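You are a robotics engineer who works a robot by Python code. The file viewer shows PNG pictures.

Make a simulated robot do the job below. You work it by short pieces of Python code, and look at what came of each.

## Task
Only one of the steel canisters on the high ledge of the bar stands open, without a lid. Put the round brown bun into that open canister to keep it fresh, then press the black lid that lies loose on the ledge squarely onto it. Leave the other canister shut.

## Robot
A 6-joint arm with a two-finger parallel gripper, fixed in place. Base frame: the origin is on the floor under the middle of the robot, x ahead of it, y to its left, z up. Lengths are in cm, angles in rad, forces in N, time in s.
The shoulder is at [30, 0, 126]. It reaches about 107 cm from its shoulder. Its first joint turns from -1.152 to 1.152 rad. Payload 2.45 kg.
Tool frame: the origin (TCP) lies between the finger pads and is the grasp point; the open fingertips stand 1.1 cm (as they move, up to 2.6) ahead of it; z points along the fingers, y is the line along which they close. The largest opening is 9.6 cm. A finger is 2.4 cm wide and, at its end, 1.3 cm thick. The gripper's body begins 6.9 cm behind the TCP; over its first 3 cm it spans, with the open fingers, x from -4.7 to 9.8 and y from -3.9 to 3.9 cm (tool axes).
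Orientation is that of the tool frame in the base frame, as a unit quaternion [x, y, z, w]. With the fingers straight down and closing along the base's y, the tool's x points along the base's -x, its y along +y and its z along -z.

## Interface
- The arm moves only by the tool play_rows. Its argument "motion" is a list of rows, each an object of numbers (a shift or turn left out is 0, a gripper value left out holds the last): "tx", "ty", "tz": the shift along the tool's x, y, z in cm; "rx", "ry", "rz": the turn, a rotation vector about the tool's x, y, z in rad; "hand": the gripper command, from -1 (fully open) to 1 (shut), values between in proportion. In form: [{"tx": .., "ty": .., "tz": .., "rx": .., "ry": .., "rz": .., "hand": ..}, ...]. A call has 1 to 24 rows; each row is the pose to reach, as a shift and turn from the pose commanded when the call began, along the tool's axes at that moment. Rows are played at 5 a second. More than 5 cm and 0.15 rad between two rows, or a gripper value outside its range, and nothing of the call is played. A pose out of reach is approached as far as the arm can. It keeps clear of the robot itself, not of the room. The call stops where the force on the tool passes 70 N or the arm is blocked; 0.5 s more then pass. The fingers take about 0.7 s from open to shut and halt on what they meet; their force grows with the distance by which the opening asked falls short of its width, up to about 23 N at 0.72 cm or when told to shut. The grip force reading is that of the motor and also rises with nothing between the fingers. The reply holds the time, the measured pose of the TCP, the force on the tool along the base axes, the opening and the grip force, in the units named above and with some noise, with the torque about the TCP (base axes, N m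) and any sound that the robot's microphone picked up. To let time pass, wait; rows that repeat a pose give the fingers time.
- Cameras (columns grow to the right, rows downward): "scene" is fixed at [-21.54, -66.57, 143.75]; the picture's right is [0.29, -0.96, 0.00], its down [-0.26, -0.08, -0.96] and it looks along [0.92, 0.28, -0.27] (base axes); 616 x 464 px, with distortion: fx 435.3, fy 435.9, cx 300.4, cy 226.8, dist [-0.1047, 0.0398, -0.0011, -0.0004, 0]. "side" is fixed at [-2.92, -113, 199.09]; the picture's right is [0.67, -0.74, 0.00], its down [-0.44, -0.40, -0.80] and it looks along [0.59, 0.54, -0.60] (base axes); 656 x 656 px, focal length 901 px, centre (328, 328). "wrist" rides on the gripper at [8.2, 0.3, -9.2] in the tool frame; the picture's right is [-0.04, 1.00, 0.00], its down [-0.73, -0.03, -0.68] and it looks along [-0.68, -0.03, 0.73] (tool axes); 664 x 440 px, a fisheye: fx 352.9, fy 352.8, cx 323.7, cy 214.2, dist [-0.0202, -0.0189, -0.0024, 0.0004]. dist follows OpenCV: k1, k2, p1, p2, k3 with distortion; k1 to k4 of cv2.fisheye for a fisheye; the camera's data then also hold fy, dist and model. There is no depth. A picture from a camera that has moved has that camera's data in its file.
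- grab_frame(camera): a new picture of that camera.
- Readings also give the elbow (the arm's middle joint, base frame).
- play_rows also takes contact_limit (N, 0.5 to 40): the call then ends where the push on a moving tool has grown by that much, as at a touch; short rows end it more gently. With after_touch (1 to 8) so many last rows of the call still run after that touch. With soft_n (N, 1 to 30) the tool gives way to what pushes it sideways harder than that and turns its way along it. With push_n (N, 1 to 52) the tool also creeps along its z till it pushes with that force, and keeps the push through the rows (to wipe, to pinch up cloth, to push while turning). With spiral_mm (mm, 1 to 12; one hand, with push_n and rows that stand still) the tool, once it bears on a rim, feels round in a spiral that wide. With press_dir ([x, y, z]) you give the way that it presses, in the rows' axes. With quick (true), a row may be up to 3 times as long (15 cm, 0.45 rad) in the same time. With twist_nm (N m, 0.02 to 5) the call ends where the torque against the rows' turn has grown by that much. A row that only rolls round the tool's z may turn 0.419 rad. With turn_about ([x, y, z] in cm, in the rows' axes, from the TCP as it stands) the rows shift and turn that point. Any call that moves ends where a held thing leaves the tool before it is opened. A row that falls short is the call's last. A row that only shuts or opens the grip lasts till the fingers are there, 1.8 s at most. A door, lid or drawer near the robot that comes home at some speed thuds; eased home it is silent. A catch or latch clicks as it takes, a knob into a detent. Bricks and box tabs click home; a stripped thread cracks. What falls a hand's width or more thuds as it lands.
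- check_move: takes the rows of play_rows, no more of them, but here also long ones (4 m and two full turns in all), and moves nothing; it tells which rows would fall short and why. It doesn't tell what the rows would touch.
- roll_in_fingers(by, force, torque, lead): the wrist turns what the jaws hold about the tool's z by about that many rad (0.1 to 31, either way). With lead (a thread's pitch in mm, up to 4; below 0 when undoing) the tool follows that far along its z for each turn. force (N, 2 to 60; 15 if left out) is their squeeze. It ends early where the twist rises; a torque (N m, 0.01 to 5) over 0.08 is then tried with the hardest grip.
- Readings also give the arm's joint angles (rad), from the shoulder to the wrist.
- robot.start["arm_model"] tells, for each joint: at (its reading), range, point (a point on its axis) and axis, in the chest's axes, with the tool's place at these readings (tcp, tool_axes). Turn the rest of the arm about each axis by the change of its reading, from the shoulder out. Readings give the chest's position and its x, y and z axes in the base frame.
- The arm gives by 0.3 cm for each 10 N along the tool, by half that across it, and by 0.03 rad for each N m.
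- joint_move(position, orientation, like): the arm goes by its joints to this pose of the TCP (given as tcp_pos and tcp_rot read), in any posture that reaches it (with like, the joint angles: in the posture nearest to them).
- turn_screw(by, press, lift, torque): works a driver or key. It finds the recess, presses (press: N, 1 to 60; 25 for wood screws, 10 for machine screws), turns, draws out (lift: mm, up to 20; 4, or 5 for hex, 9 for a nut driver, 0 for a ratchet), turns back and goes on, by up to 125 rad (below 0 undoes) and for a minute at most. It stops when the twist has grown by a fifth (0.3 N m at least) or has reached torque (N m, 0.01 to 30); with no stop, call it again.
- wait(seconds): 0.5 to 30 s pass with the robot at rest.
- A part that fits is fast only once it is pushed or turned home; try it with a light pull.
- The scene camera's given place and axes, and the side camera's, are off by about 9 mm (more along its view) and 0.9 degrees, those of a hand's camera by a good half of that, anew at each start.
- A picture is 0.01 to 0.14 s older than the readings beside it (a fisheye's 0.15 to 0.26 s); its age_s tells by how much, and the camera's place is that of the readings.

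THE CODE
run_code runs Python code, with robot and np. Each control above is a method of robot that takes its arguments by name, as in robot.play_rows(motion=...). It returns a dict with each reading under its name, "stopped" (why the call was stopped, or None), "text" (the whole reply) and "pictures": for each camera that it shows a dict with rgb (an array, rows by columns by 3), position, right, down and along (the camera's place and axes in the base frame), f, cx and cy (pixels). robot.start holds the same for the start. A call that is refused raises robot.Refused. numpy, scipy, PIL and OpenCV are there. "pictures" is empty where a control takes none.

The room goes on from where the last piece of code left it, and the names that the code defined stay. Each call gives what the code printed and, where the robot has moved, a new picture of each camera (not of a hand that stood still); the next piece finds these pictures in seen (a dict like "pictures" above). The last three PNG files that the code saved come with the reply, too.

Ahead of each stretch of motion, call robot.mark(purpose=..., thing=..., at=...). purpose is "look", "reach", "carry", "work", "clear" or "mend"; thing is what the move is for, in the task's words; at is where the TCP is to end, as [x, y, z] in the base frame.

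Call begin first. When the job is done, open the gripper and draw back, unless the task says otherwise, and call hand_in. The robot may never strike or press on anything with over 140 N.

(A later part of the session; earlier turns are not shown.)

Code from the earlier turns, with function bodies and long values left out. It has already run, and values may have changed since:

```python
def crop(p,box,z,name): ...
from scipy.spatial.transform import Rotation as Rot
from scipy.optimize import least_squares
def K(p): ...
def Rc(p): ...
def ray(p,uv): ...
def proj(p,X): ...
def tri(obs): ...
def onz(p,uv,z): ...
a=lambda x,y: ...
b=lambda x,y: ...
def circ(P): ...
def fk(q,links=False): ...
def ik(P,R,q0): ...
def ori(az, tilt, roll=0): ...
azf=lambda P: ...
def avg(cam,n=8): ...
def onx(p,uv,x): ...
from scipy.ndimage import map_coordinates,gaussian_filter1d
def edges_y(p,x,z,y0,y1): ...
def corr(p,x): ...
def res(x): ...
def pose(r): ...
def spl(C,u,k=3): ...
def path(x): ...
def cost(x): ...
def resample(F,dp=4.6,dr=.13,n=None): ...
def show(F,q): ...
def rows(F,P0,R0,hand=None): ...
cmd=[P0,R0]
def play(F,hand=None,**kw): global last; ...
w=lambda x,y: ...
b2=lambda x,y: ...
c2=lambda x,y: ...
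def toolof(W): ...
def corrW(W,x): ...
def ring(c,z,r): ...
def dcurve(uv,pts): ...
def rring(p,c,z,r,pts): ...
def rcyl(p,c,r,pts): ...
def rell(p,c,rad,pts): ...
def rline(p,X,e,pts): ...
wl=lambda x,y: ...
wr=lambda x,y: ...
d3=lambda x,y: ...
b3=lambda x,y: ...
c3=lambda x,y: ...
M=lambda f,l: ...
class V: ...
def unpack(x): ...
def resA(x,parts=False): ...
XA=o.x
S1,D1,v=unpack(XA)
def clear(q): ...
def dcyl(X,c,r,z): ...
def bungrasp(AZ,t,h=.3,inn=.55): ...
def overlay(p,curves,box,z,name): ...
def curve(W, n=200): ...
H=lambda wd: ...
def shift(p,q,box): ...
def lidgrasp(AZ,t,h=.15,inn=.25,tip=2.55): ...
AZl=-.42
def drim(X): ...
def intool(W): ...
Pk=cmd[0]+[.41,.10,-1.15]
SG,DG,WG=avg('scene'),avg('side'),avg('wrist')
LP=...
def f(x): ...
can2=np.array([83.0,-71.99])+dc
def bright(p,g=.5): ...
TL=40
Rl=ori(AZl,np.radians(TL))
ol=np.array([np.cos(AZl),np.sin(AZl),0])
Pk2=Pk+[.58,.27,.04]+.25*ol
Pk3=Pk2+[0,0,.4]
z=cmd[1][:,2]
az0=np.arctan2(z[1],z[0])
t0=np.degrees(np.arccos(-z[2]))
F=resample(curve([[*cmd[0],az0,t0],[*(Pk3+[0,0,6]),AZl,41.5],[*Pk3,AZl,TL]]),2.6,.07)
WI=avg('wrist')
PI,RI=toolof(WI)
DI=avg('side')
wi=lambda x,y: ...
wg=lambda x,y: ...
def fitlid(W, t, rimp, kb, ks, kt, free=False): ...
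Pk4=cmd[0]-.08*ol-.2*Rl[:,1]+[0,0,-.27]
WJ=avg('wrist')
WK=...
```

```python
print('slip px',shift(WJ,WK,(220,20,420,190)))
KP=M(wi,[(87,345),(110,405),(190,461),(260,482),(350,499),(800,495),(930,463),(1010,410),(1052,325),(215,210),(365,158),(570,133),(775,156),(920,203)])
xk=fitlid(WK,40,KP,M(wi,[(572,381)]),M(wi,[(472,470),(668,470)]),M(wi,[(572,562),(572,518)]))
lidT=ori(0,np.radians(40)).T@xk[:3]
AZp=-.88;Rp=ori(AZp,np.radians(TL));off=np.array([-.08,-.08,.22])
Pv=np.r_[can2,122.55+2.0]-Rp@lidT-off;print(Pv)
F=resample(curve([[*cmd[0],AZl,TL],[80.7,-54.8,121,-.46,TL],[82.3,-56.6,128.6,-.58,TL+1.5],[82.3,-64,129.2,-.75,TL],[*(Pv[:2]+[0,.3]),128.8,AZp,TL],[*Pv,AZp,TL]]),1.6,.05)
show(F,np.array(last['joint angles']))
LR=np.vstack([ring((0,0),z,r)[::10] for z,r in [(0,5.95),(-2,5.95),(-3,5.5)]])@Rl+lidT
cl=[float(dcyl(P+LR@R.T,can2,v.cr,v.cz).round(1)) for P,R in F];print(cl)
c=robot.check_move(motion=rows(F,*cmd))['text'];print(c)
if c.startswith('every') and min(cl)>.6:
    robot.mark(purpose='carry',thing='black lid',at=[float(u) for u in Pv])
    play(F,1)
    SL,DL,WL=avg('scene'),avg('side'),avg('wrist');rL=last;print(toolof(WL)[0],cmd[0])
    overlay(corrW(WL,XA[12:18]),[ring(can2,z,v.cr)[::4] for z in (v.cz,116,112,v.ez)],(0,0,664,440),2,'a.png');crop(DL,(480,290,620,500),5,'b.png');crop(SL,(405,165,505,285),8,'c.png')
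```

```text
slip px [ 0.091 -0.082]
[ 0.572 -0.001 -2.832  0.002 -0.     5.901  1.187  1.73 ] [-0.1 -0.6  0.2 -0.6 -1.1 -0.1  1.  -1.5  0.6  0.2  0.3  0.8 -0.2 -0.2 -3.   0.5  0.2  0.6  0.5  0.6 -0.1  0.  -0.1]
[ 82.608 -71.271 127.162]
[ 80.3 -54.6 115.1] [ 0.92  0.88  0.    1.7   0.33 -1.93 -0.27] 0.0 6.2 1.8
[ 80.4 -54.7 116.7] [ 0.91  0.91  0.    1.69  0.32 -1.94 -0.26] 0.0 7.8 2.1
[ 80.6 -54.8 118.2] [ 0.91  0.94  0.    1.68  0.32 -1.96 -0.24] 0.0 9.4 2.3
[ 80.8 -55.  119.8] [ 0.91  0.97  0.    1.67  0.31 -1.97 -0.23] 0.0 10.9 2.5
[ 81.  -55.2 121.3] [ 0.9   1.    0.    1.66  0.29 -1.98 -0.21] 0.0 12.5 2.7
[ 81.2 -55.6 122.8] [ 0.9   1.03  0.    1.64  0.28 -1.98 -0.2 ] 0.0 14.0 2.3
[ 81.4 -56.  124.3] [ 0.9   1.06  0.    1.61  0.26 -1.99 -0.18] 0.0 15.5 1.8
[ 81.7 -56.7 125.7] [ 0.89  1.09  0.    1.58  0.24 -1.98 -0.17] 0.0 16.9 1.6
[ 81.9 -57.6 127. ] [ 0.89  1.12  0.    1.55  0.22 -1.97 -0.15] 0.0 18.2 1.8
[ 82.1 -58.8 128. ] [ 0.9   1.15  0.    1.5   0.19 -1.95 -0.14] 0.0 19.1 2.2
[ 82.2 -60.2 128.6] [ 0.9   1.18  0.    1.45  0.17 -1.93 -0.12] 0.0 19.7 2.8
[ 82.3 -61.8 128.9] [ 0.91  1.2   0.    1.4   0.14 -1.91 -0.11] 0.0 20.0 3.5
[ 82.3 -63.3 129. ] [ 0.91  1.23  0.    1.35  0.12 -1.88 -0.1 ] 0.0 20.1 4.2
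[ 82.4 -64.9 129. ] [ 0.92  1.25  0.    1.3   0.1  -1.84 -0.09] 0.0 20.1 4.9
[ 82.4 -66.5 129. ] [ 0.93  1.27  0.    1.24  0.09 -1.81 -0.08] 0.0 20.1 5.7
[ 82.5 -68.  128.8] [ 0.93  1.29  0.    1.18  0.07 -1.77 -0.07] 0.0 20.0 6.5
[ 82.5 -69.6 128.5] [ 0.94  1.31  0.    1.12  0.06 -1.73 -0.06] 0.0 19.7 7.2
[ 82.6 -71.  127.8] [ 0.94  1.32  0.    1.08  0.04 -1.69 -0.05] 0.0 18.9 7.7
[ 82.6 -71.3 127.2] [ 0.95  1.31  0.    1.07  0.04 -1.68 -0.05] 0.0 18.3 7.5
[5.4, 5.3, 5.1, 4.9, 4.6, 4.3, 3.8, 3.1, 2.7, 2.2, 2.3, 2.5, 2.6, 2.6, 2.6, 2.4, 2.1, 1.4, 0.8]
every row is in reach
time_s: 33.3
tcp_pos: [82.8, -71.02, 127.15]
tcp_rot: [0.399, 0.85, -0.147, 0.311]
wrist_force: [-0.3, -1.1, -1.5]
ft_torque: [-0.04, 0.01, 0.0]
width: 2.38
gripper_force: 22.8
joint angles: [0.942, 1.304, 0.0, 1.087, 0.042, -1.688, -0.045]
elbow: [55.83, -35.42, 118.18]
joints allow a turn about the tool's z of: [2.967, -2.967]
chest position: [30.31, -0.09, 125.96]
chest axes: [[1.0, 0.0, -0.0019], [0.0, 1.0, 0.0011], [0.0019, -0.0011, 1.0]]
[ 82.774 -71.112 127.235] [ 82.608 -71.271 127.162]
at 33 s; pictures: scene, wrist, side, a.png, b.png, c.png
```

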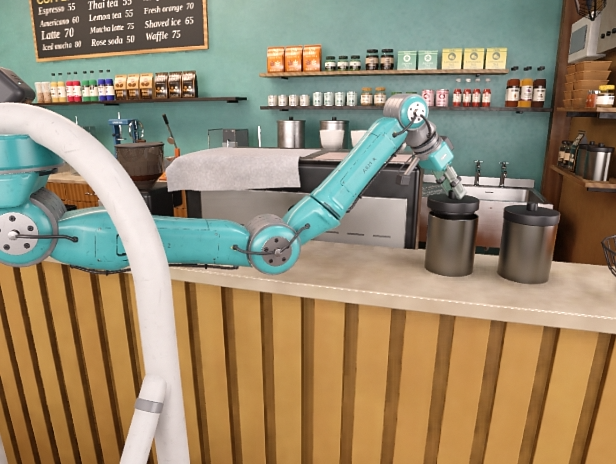

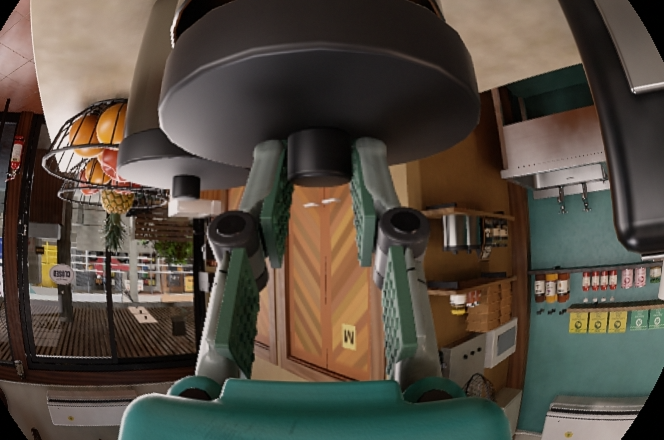

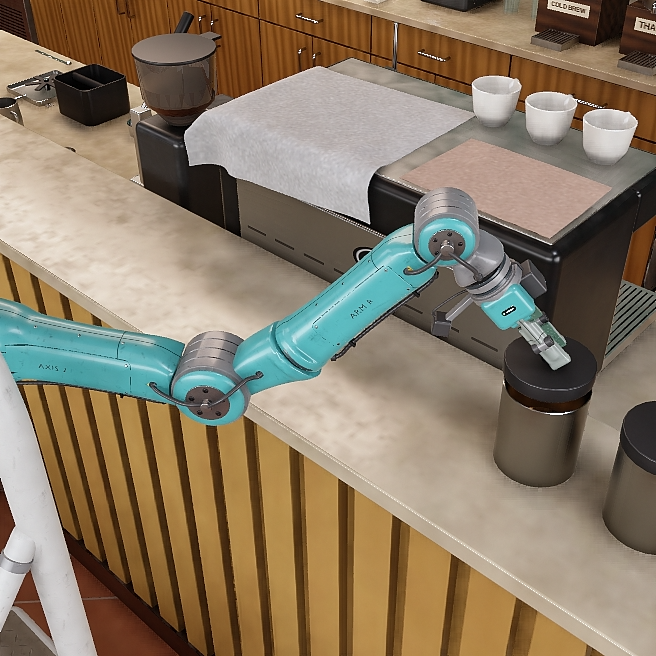

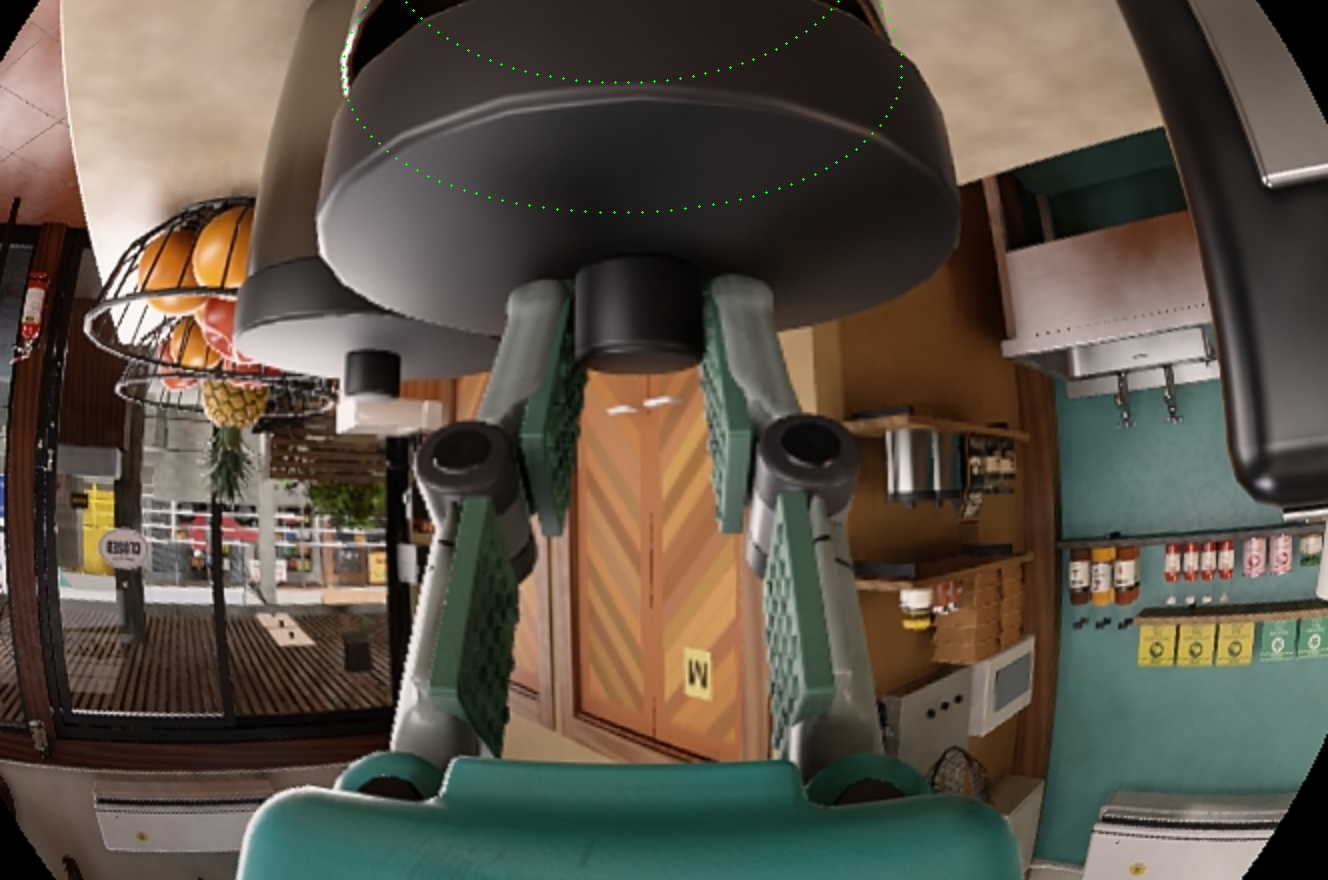

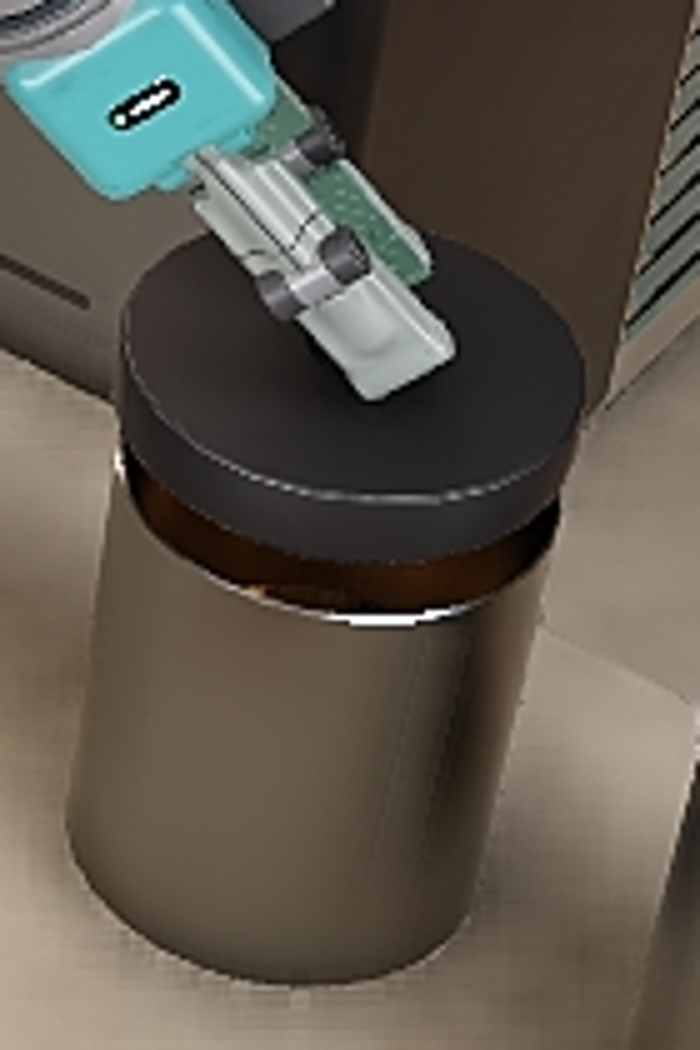

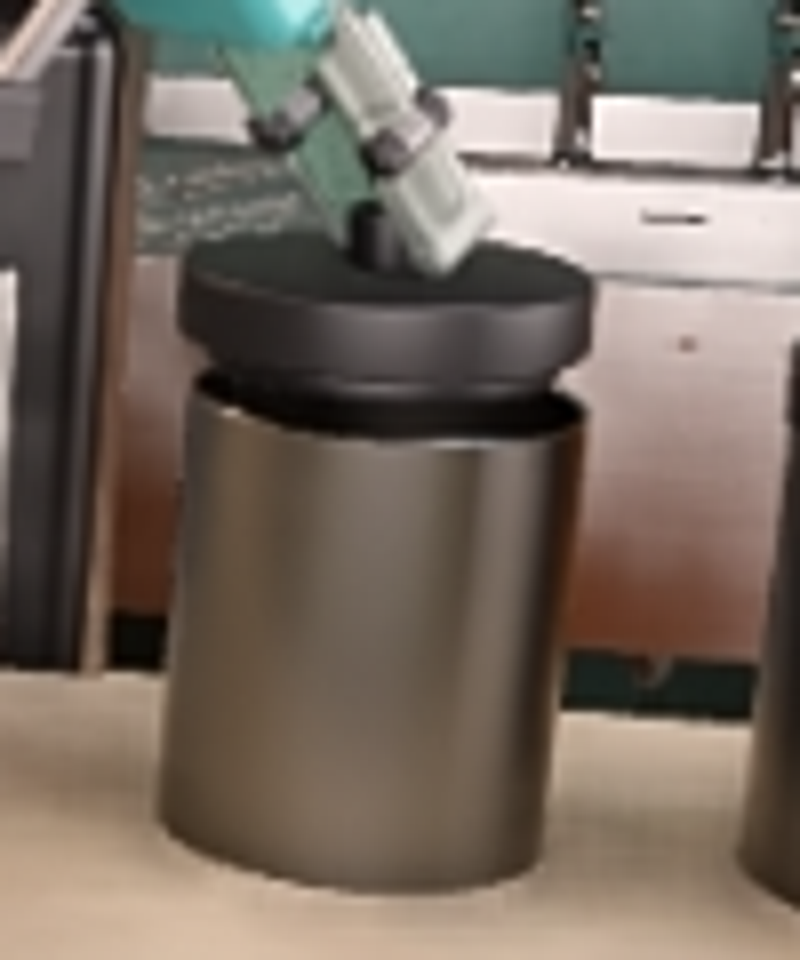

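```python
d5=lambda x,y:(480+x/5-.5,290+y/5-.5);s8=lambda x,y:(405+x/8-.5,165+y/8-.5)
def snap(p,pts,n,rng=1.6):
    o=[];n=np.array(n,float);t=np.array([-n[1],n[0]]);u=np.arange(-rng-1,rng+1.01,.1);im=p['rgb'].astype(float)
    for q in pts:
        g=0
        for k in (-1,0,1):
            X=np.array(q)+u[:,None]*n+k*t;g=g+np.array([map_coordinates(im[...,c],[X[:,1],X[:,0]],order=3) for c in range(3)])
        d=np.linalg.norm(gaussian_filter1d(g,3,order=1,axis=1),axis=0);d[np.abs(u)>rng]=0;o.append(np.array(q)+u[d.argmax()]*n)
    return np.array(o)
Wl=corrW(WL,XA[12:18])
cD=snap(DL,M(d5,[(108,510),(97,600),(85,700),(72,800),(556,560),(543,620),(515,740),(486,860)]),(1,0))
cS=snap(SL,M(s8,[(185,440),(178,540),(163,760),(585,460),(572,580),(550,790)]),(1,0))
bD=snap(DL,M(d5,[(300,987),(250,982),(350,984)]),(0,1));bS=snap(SL,M(s8,[(390,891)]),(0,1))
lD=snap(DL,M(d5,[(119,400),(120,340),(587,380),(582,425)]),(1,0));lS=snap(SL,M(s8,[(181,280),(178,315),(596,305),(592,340)]),(1,0))
def f(x):
    c=x[:2];cr,cz,ez=x[2:5];l=x[5:7];lz,lr,lt=x[7:10];W=corr(Wl,np.r_[x[10:13],0,0,0])
    return np.r_[rcyl(D1,c,cr,cD)/.3,rcyl(S1,c,cr,cS)/.3,rring(D1,c,ez,cr,bD)/.4,rring(S1,c,ez,cr,bS)/.4,
      rring(D1,c,cz,cr-.08,M(d5,[(385,621),(200,572),(470,606),(290,340)]))/.4,rring(S1,c,cz,cr-.08,M(s8,[(480,442),(230,413)]))/.4,
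      rring(W,c,cz,cr,M(w,[(341,65),(347,28),(358,3),(878,3),(893,42)]))/1.5,
      rcyl(D1,l,lr,lD)/.4,rcyl(S1,l,lr,lS)/.3,rring(D1,l,lz-.05,lr-.05,M(d5,[(400,500),(250,470),(160,402),(480,488)]))/.4,rring(D1,l,lz-lt,lr,M(d5,[(380,564)]))/.5,
      rring(S1,l,lz-.05,lr-.05,M(s8,[(430,305),(290,232)]))/.4,rring(W,l,lz-.05,lr-.05,KP)/1.5,x[10:13]/.2]
o=least_squares(f,[*can2,5.75,120.55,107.05,*can2,124.4,5.95,1.9,0,0,0],loss='soft_l1');print(o.x,o.fun.round(1));XL=o.x
dxy=XL[:2]-XL[5:7];print('move',dxy,'outward/lateral',dxy@[np.cos(AZp),np.sin(AZp)],dxy@Rp[:2,1],'gap to seat',XL[7]-XL[9]-XL[3])
print('slip',shift(WK,WL,(280,120,360,175)))
crop(bright(SL,.6),(420,188,486,228),16,'a.png')
```

```text
[ 82.938 -71.8     5.729 120.421 106.924  83.252 -71.487 124.384   5.906   2.201   0.173  -0.005  -0.035] [-0.6  0.4 -2.   1.2 -0.3  5.8  0.3 -1.9  0.3  0.7 -0.4 -0.  -1.8 -0.2  0.2 -0.2  0.4 -0.5  0.4  0.2  0.6  0.3 -1.5 -0.7 -0.5 -0.1  0.6  0.2 -0.4
 -5.3  0.5 -1.4  0.1  1.   0.5 -0.1  0.3  0.7  0.2 -2.4  0.3  0.  -1.3 -1.2 -0.  -0.1  0.6  0.1 -0.2  0.4  1.  -0.8  0.3  0.   0.1  0.5 -0.2 -0.3
  0.9 -0.  -0.2]
move [-0.313 -0.312] outward/lateral 0.04102953061942125 -0.4406595051875097 gap to seat 1.7614696604676539
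slip [-1.688  1.336]
at 33 s; pictures: a.png
```

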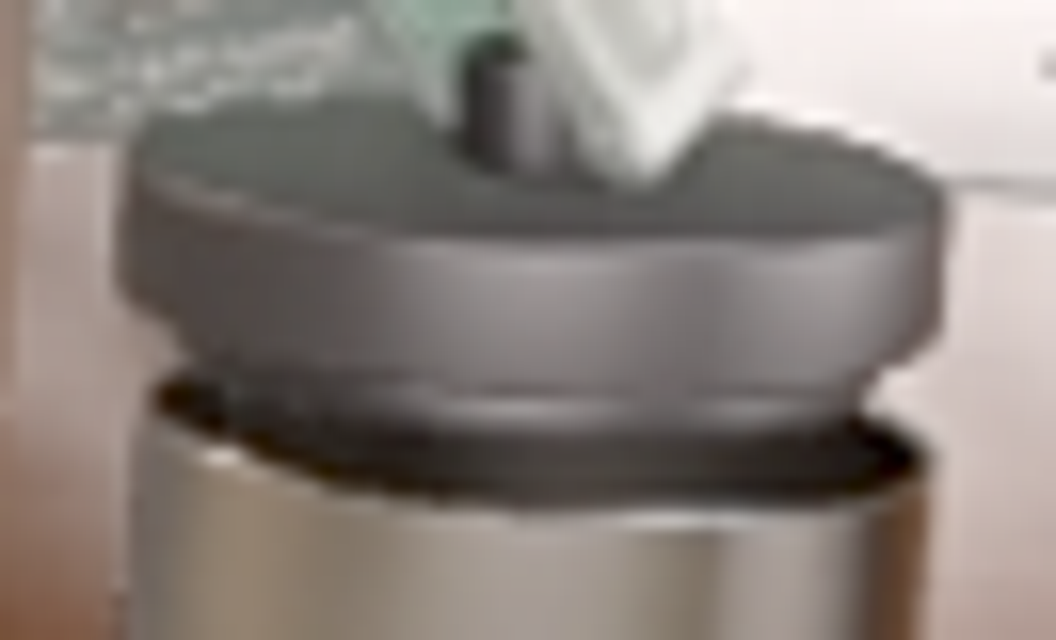

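```python
Pm=cmd[0]+np.r_[dxy,-.7]
robot.mark(purpose='carry',thing='black lid',at=[float(u) for u in Pm])
play([(cmd[0]+np.r_[dxy*.75,-.3],Rp),(Pm,Rp)],1)
SM,DM,WM=avg('scene'),avg('side'),avg('wrist');print(toolof(WM)[0],cmd[0])
crop(bright(WM,.7),(130,0,530,200),3,'a.png');crop(DM,(480,290,620,500),5,'b.png');crop(SM,(405,165,505,285),8,'c.png')
```

```text
time_s: 34.0
tcp_pos: [82.53, -71.36, 126.46]
tcp_rot: [0.399, 0.85, -0.147, 0.311]
wrist_force: [0.2, -0.9, -0.5]
ft_torque: [-0.01, -0.01, 0.03]
width: 2.38
gripper_force: 22.6
joint angles: [0.949, 1.293, 0.0, 1.093, 0.047, -1.681, -0.051]
elbow: [55.51, -36.09, 117.82]
joints allow a turn about the tool's z of: [2.967, -2.967]
chest position: [30.31, -0.09, 125.96]
chest axes: [[1.0, 0.0, -0.0019], [0.0, 1.0, 0.0011], [0.0019, -0.0011, 1.0]]
[ 82.615 -71.271 126.564] [ 82.294 -71.583 126.462]
at 34 s; pictures: scene, wrist, side, a.png, b.png, c.png
```

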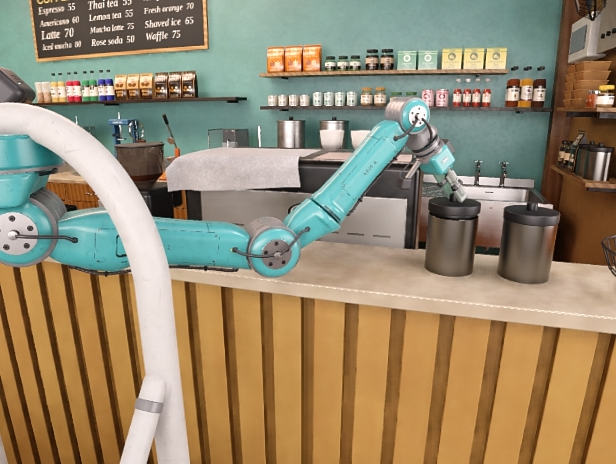

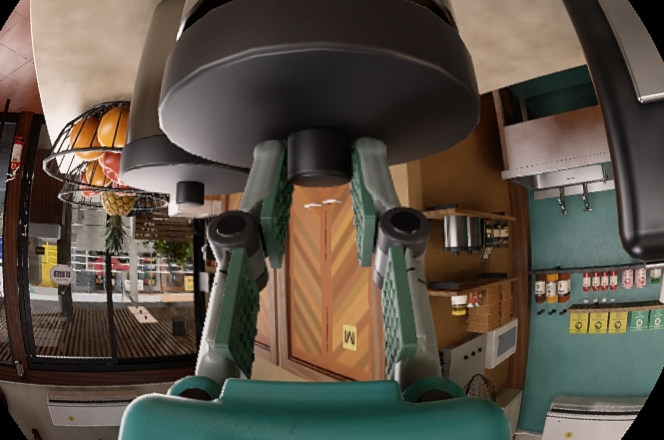

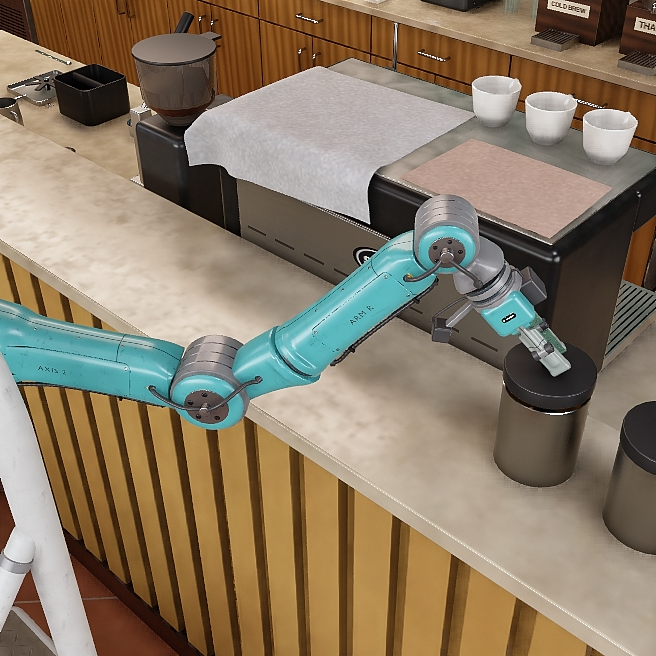

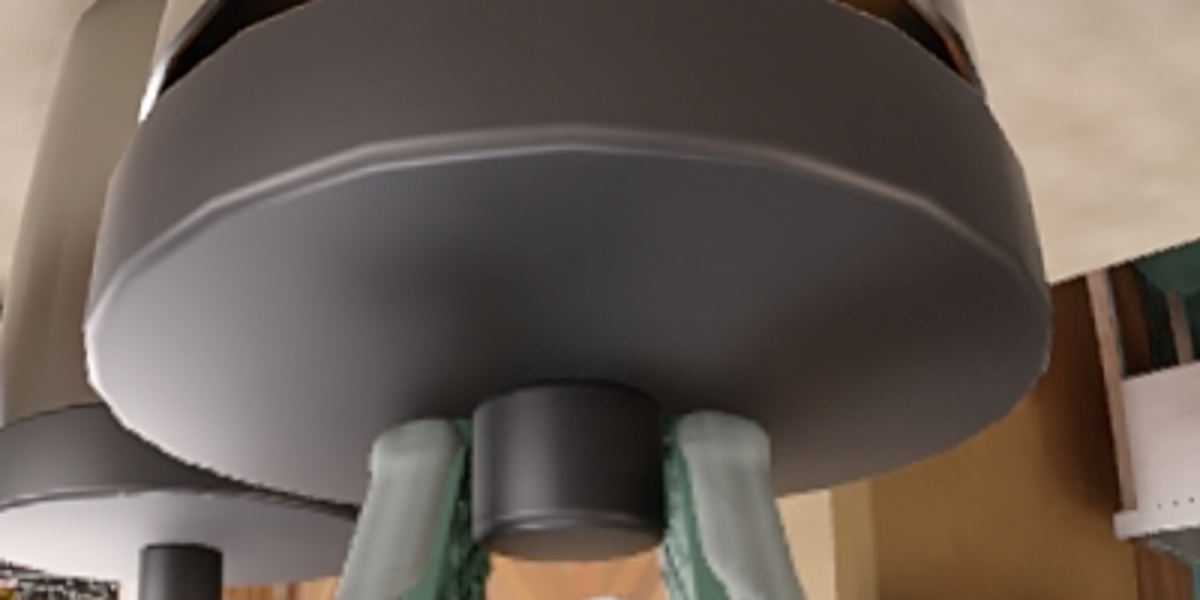

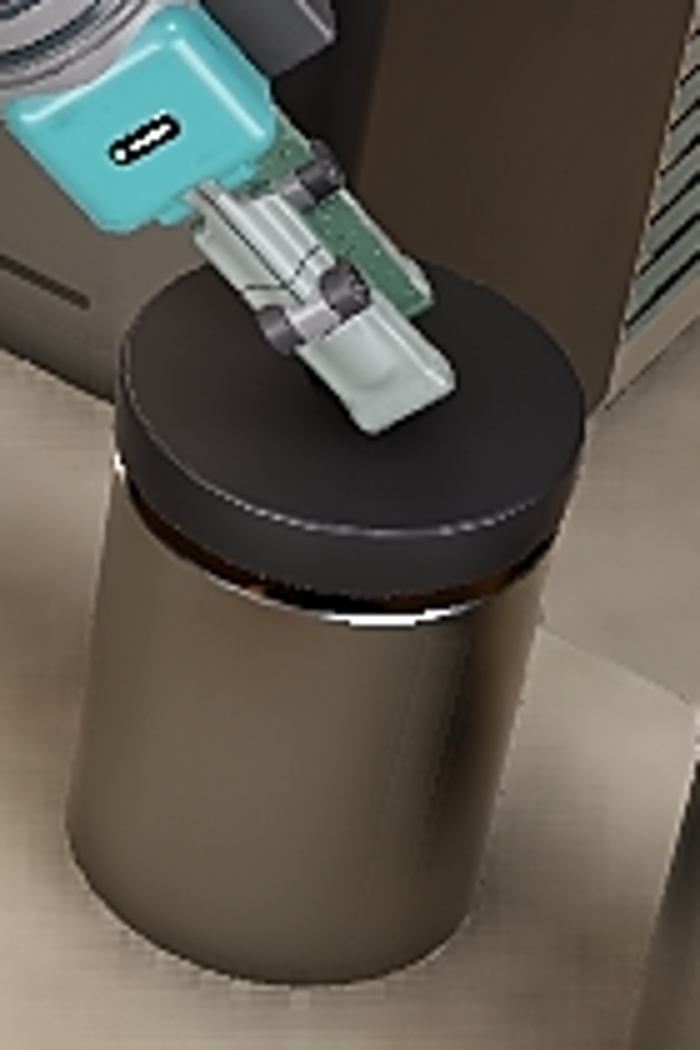

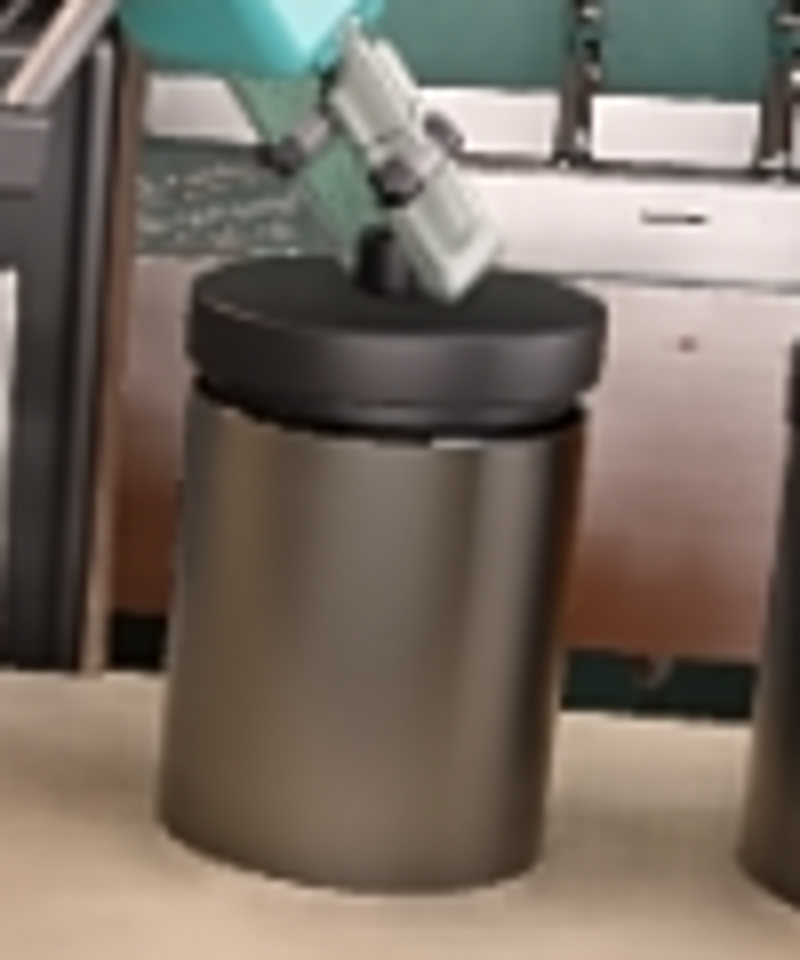

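```python
op=np.array([np.cos(AZp),np.sin(AZp),0]);p0=cmd[0].copy()
F=[(p0+[0,0,-d]+op*.3*max(d-1.15,0),Rp) for d in np.r_[.25,.5,.7,.9,np.arange(1.05,2.15,.13)]]
robot.mark(purpose='work',thing='black lid',at=[float(u) for u in p0+[0,0,-1.2]])
play(F,1,contact_limit=35)
SN,DN,WN=avg('scene'),avg('side'),avg('wrist');print(toolof(WN)[0],cmd[0])
crop(bright(WN,.7),(130,0,530,200),3,'a.png');crop(DN,(480,290,656,500),5,'b.png');crop(SN,(405,165,575,290),7,'c.png')
```

```text
time_s: 36.8
tcp_pos: [82.24, -71.44, 125.4]
tcp_rot: [0.4, 0.849, -0.148, 0.313]
wrist_force: [-4.8, 2.2, 16.5]
ft_torque: [0.04, -0.01, -0.01]
width: 2.38
gripper_force: 23.2
joint angles: [0.951, 1.272, 0.0, 1.105, 0.047, -1.669, -0.051]
elbow: [55.49, -35.72, 116.72]
joints allow a turn about the tool's z of: [2.967, -2.967]
chest position: [30.1, -0.01, 125.94]
chest axes: [[1.0, 0.0, -0.0013], [0.0, 1.0, 0.0004], [0.0013, -0.0004, 1.0]]
[ 82.511 -71.389 125.636] [ 82.474 -71.801 124.372]
at 37 s; pictures: scene, wrist, side, a.png, b.png, c.png
```

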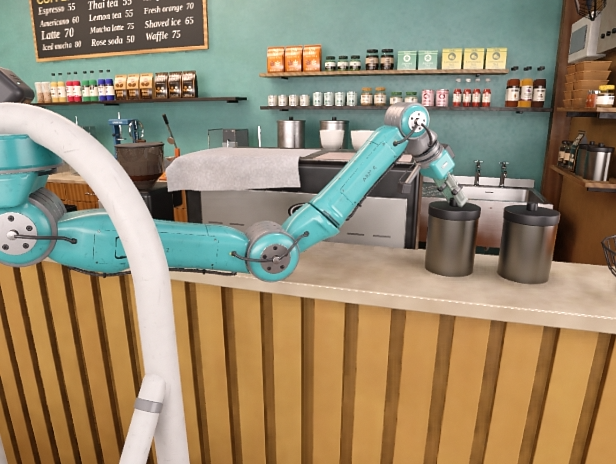

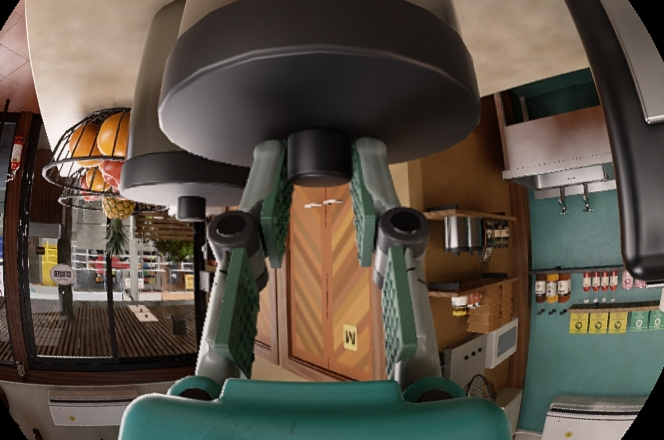

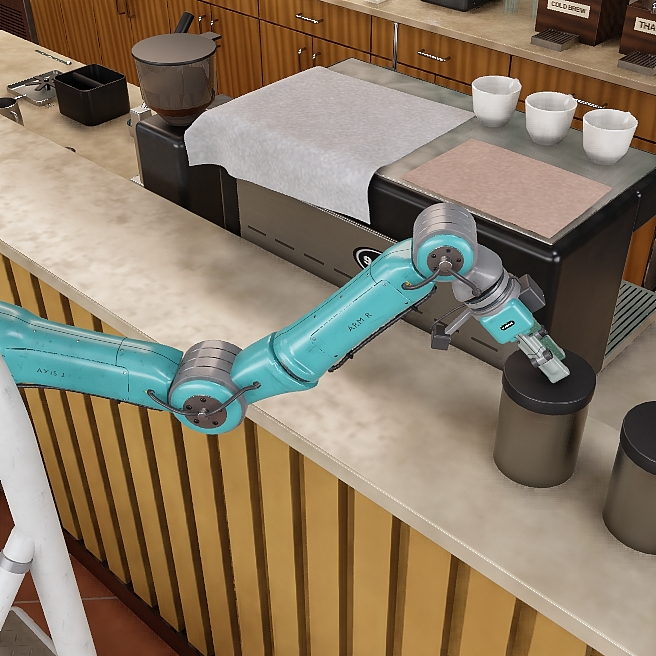

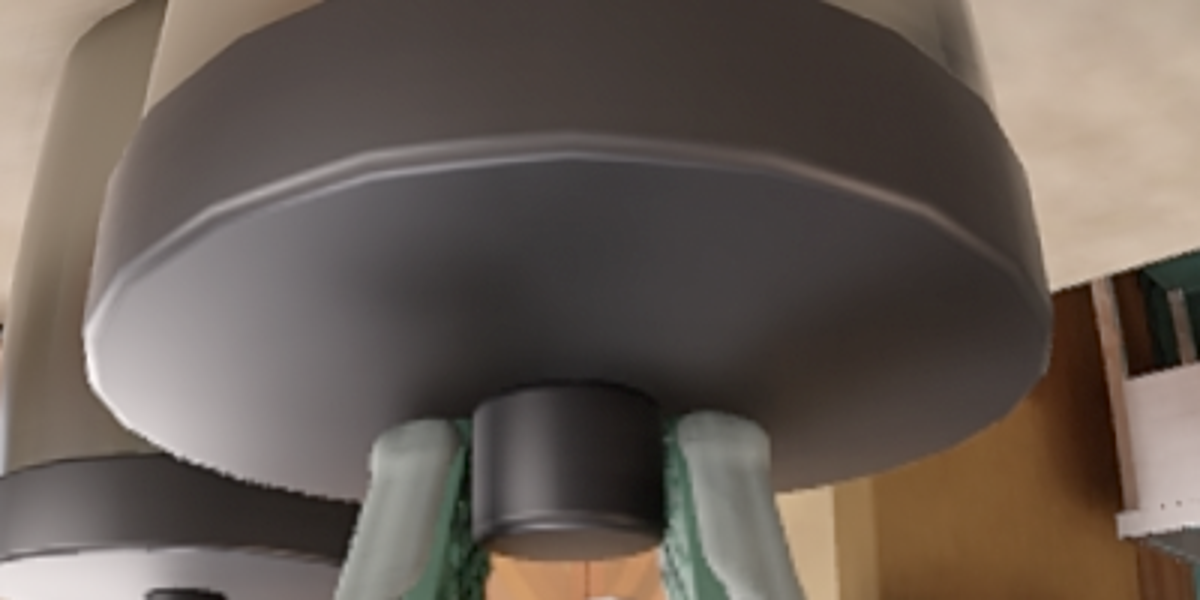

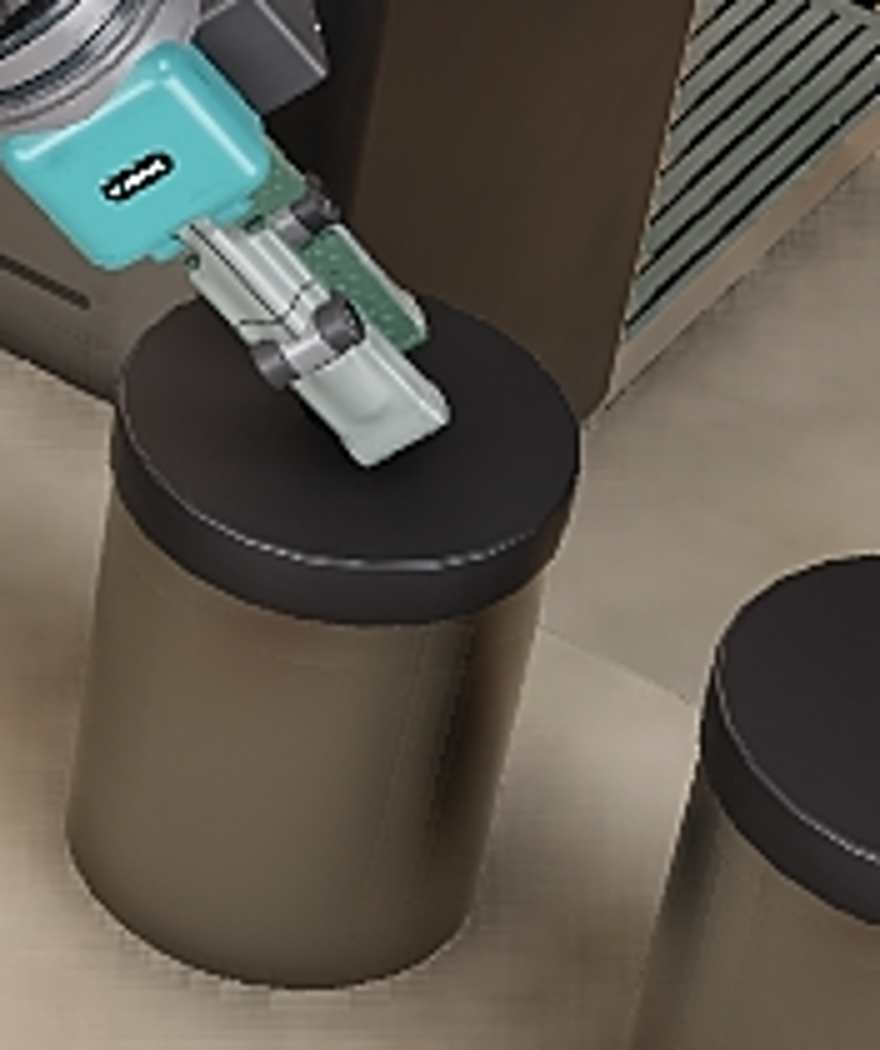

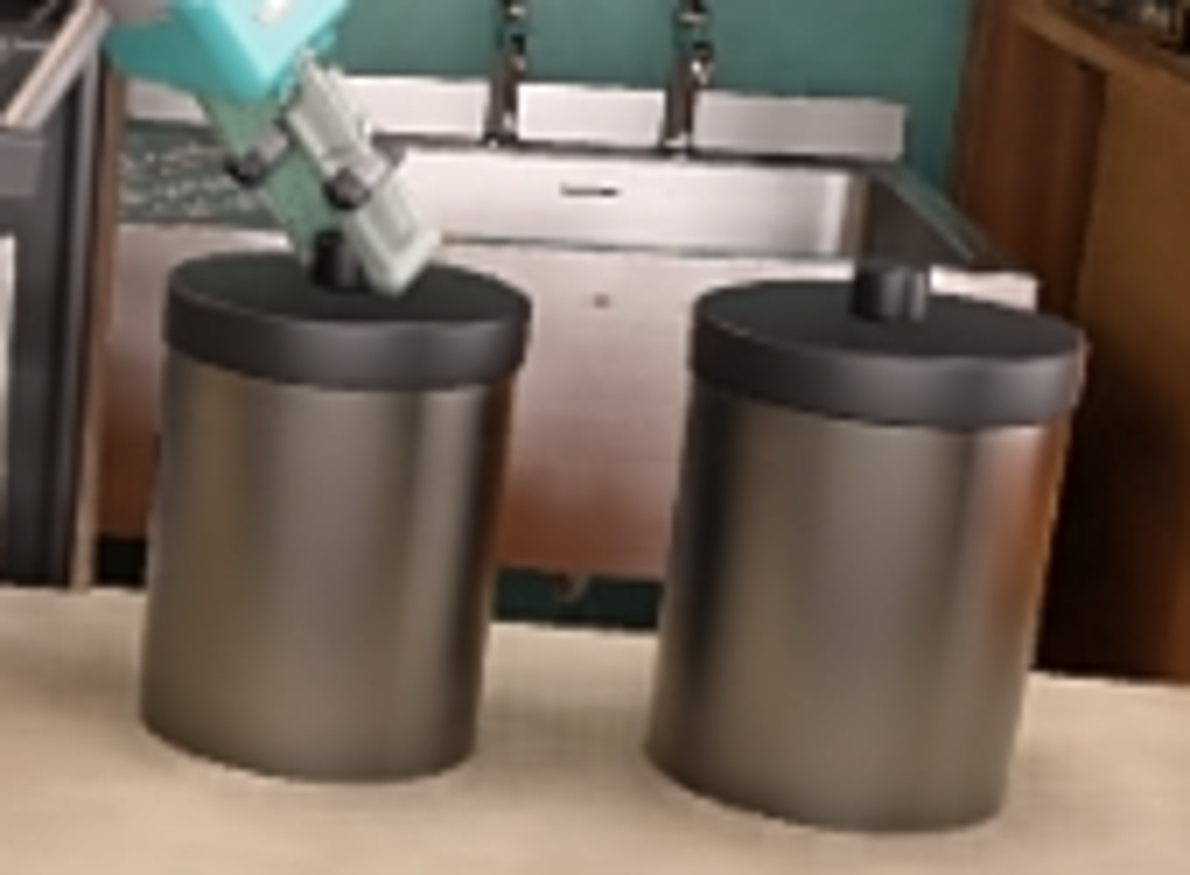

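```python
def dlid(DA_,DB_,SA_,SB_):
    sd_,ss_=shift(DA_,DB_,(525,345,580,408)),shift(SA_,SB_,(440,190,472,216))
    X=np.r_[can2,123.];J=np.array([np.r_[proj(D1,X+d)-proj(D1,X),proj(S1,X+d)-proj(S1,X)] for d in np.eye(3)]).T
    return np.linalg.lstsq(J,np.r_[sd_,ss_],rcond=None)[0]
try: print('M-N',dlid(DM,DN,SM,SN))
except Exception as e: print(e)
robot.mark(purpose='work',thing='black lid',at=[82.3,-71.5,125.3])
p1=cmd[0]-.15*op
r=play([(p1,Rp)]*8,1,push_n=36,press_dir=[float(u) for u in Rp.T@[0,0,-1]])
SO,DO,WO=avg('scene'),avg('side'),avg('wrist');print(toolof(WO)[0],cmd[0])
try: print('N-O',dlid(DN,DO,SN,SO),'can',shift(DN,DO,(490,440,590,495)),shift(SN,SO,(440,235,486,280)))
except Exception as e: print(e)
crop(bright(WO,.7),(130,0,530,200),3,'a.png');crop(DO,(480,290,656,500),5,'b.png');crop(SO,(405,165,575,290),7,'c.png')
```

```text
M-N [-0.134 -0.077 -1.009]
time_s: 38.6
tcp_pos: [82.31, -71.39, 125.35]
tcp_rot: [0.397, 0.846, -0.152, 0.323]
wrist_force: [0.1, -0.7, 35.1]
mean force: [1.02, -2.93, 33.96]
ft_torque: [-0.23, -0.21, 0.0]
width: 2.38
gripper_force: 22.9
joint angles: [0.951, 1.257, 0.0, 1.131, 0.049, -1.656, -0.051]
elbow: [55.41, -35.62, 116.34]
joints allow a turn about the tool's z of: [2.967, -2.967]
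chest position: [30.07, 0.02, 125.95]
chest axes: [[1.0, 0.0, -0.0011], [0.0, 1.0, 0.0001], [0.0011, -0.0001, 1.0]]
[ 82.342 -71.341 125.542] [ 82.379 -71.685 124.372]
N-O [-0.076  0.057 -0.019] can [-0.016 -0.019] [-0.057 -0.028]
at 39 s; pictures: scene, wrist, side, a.png, b.png, c.png
```

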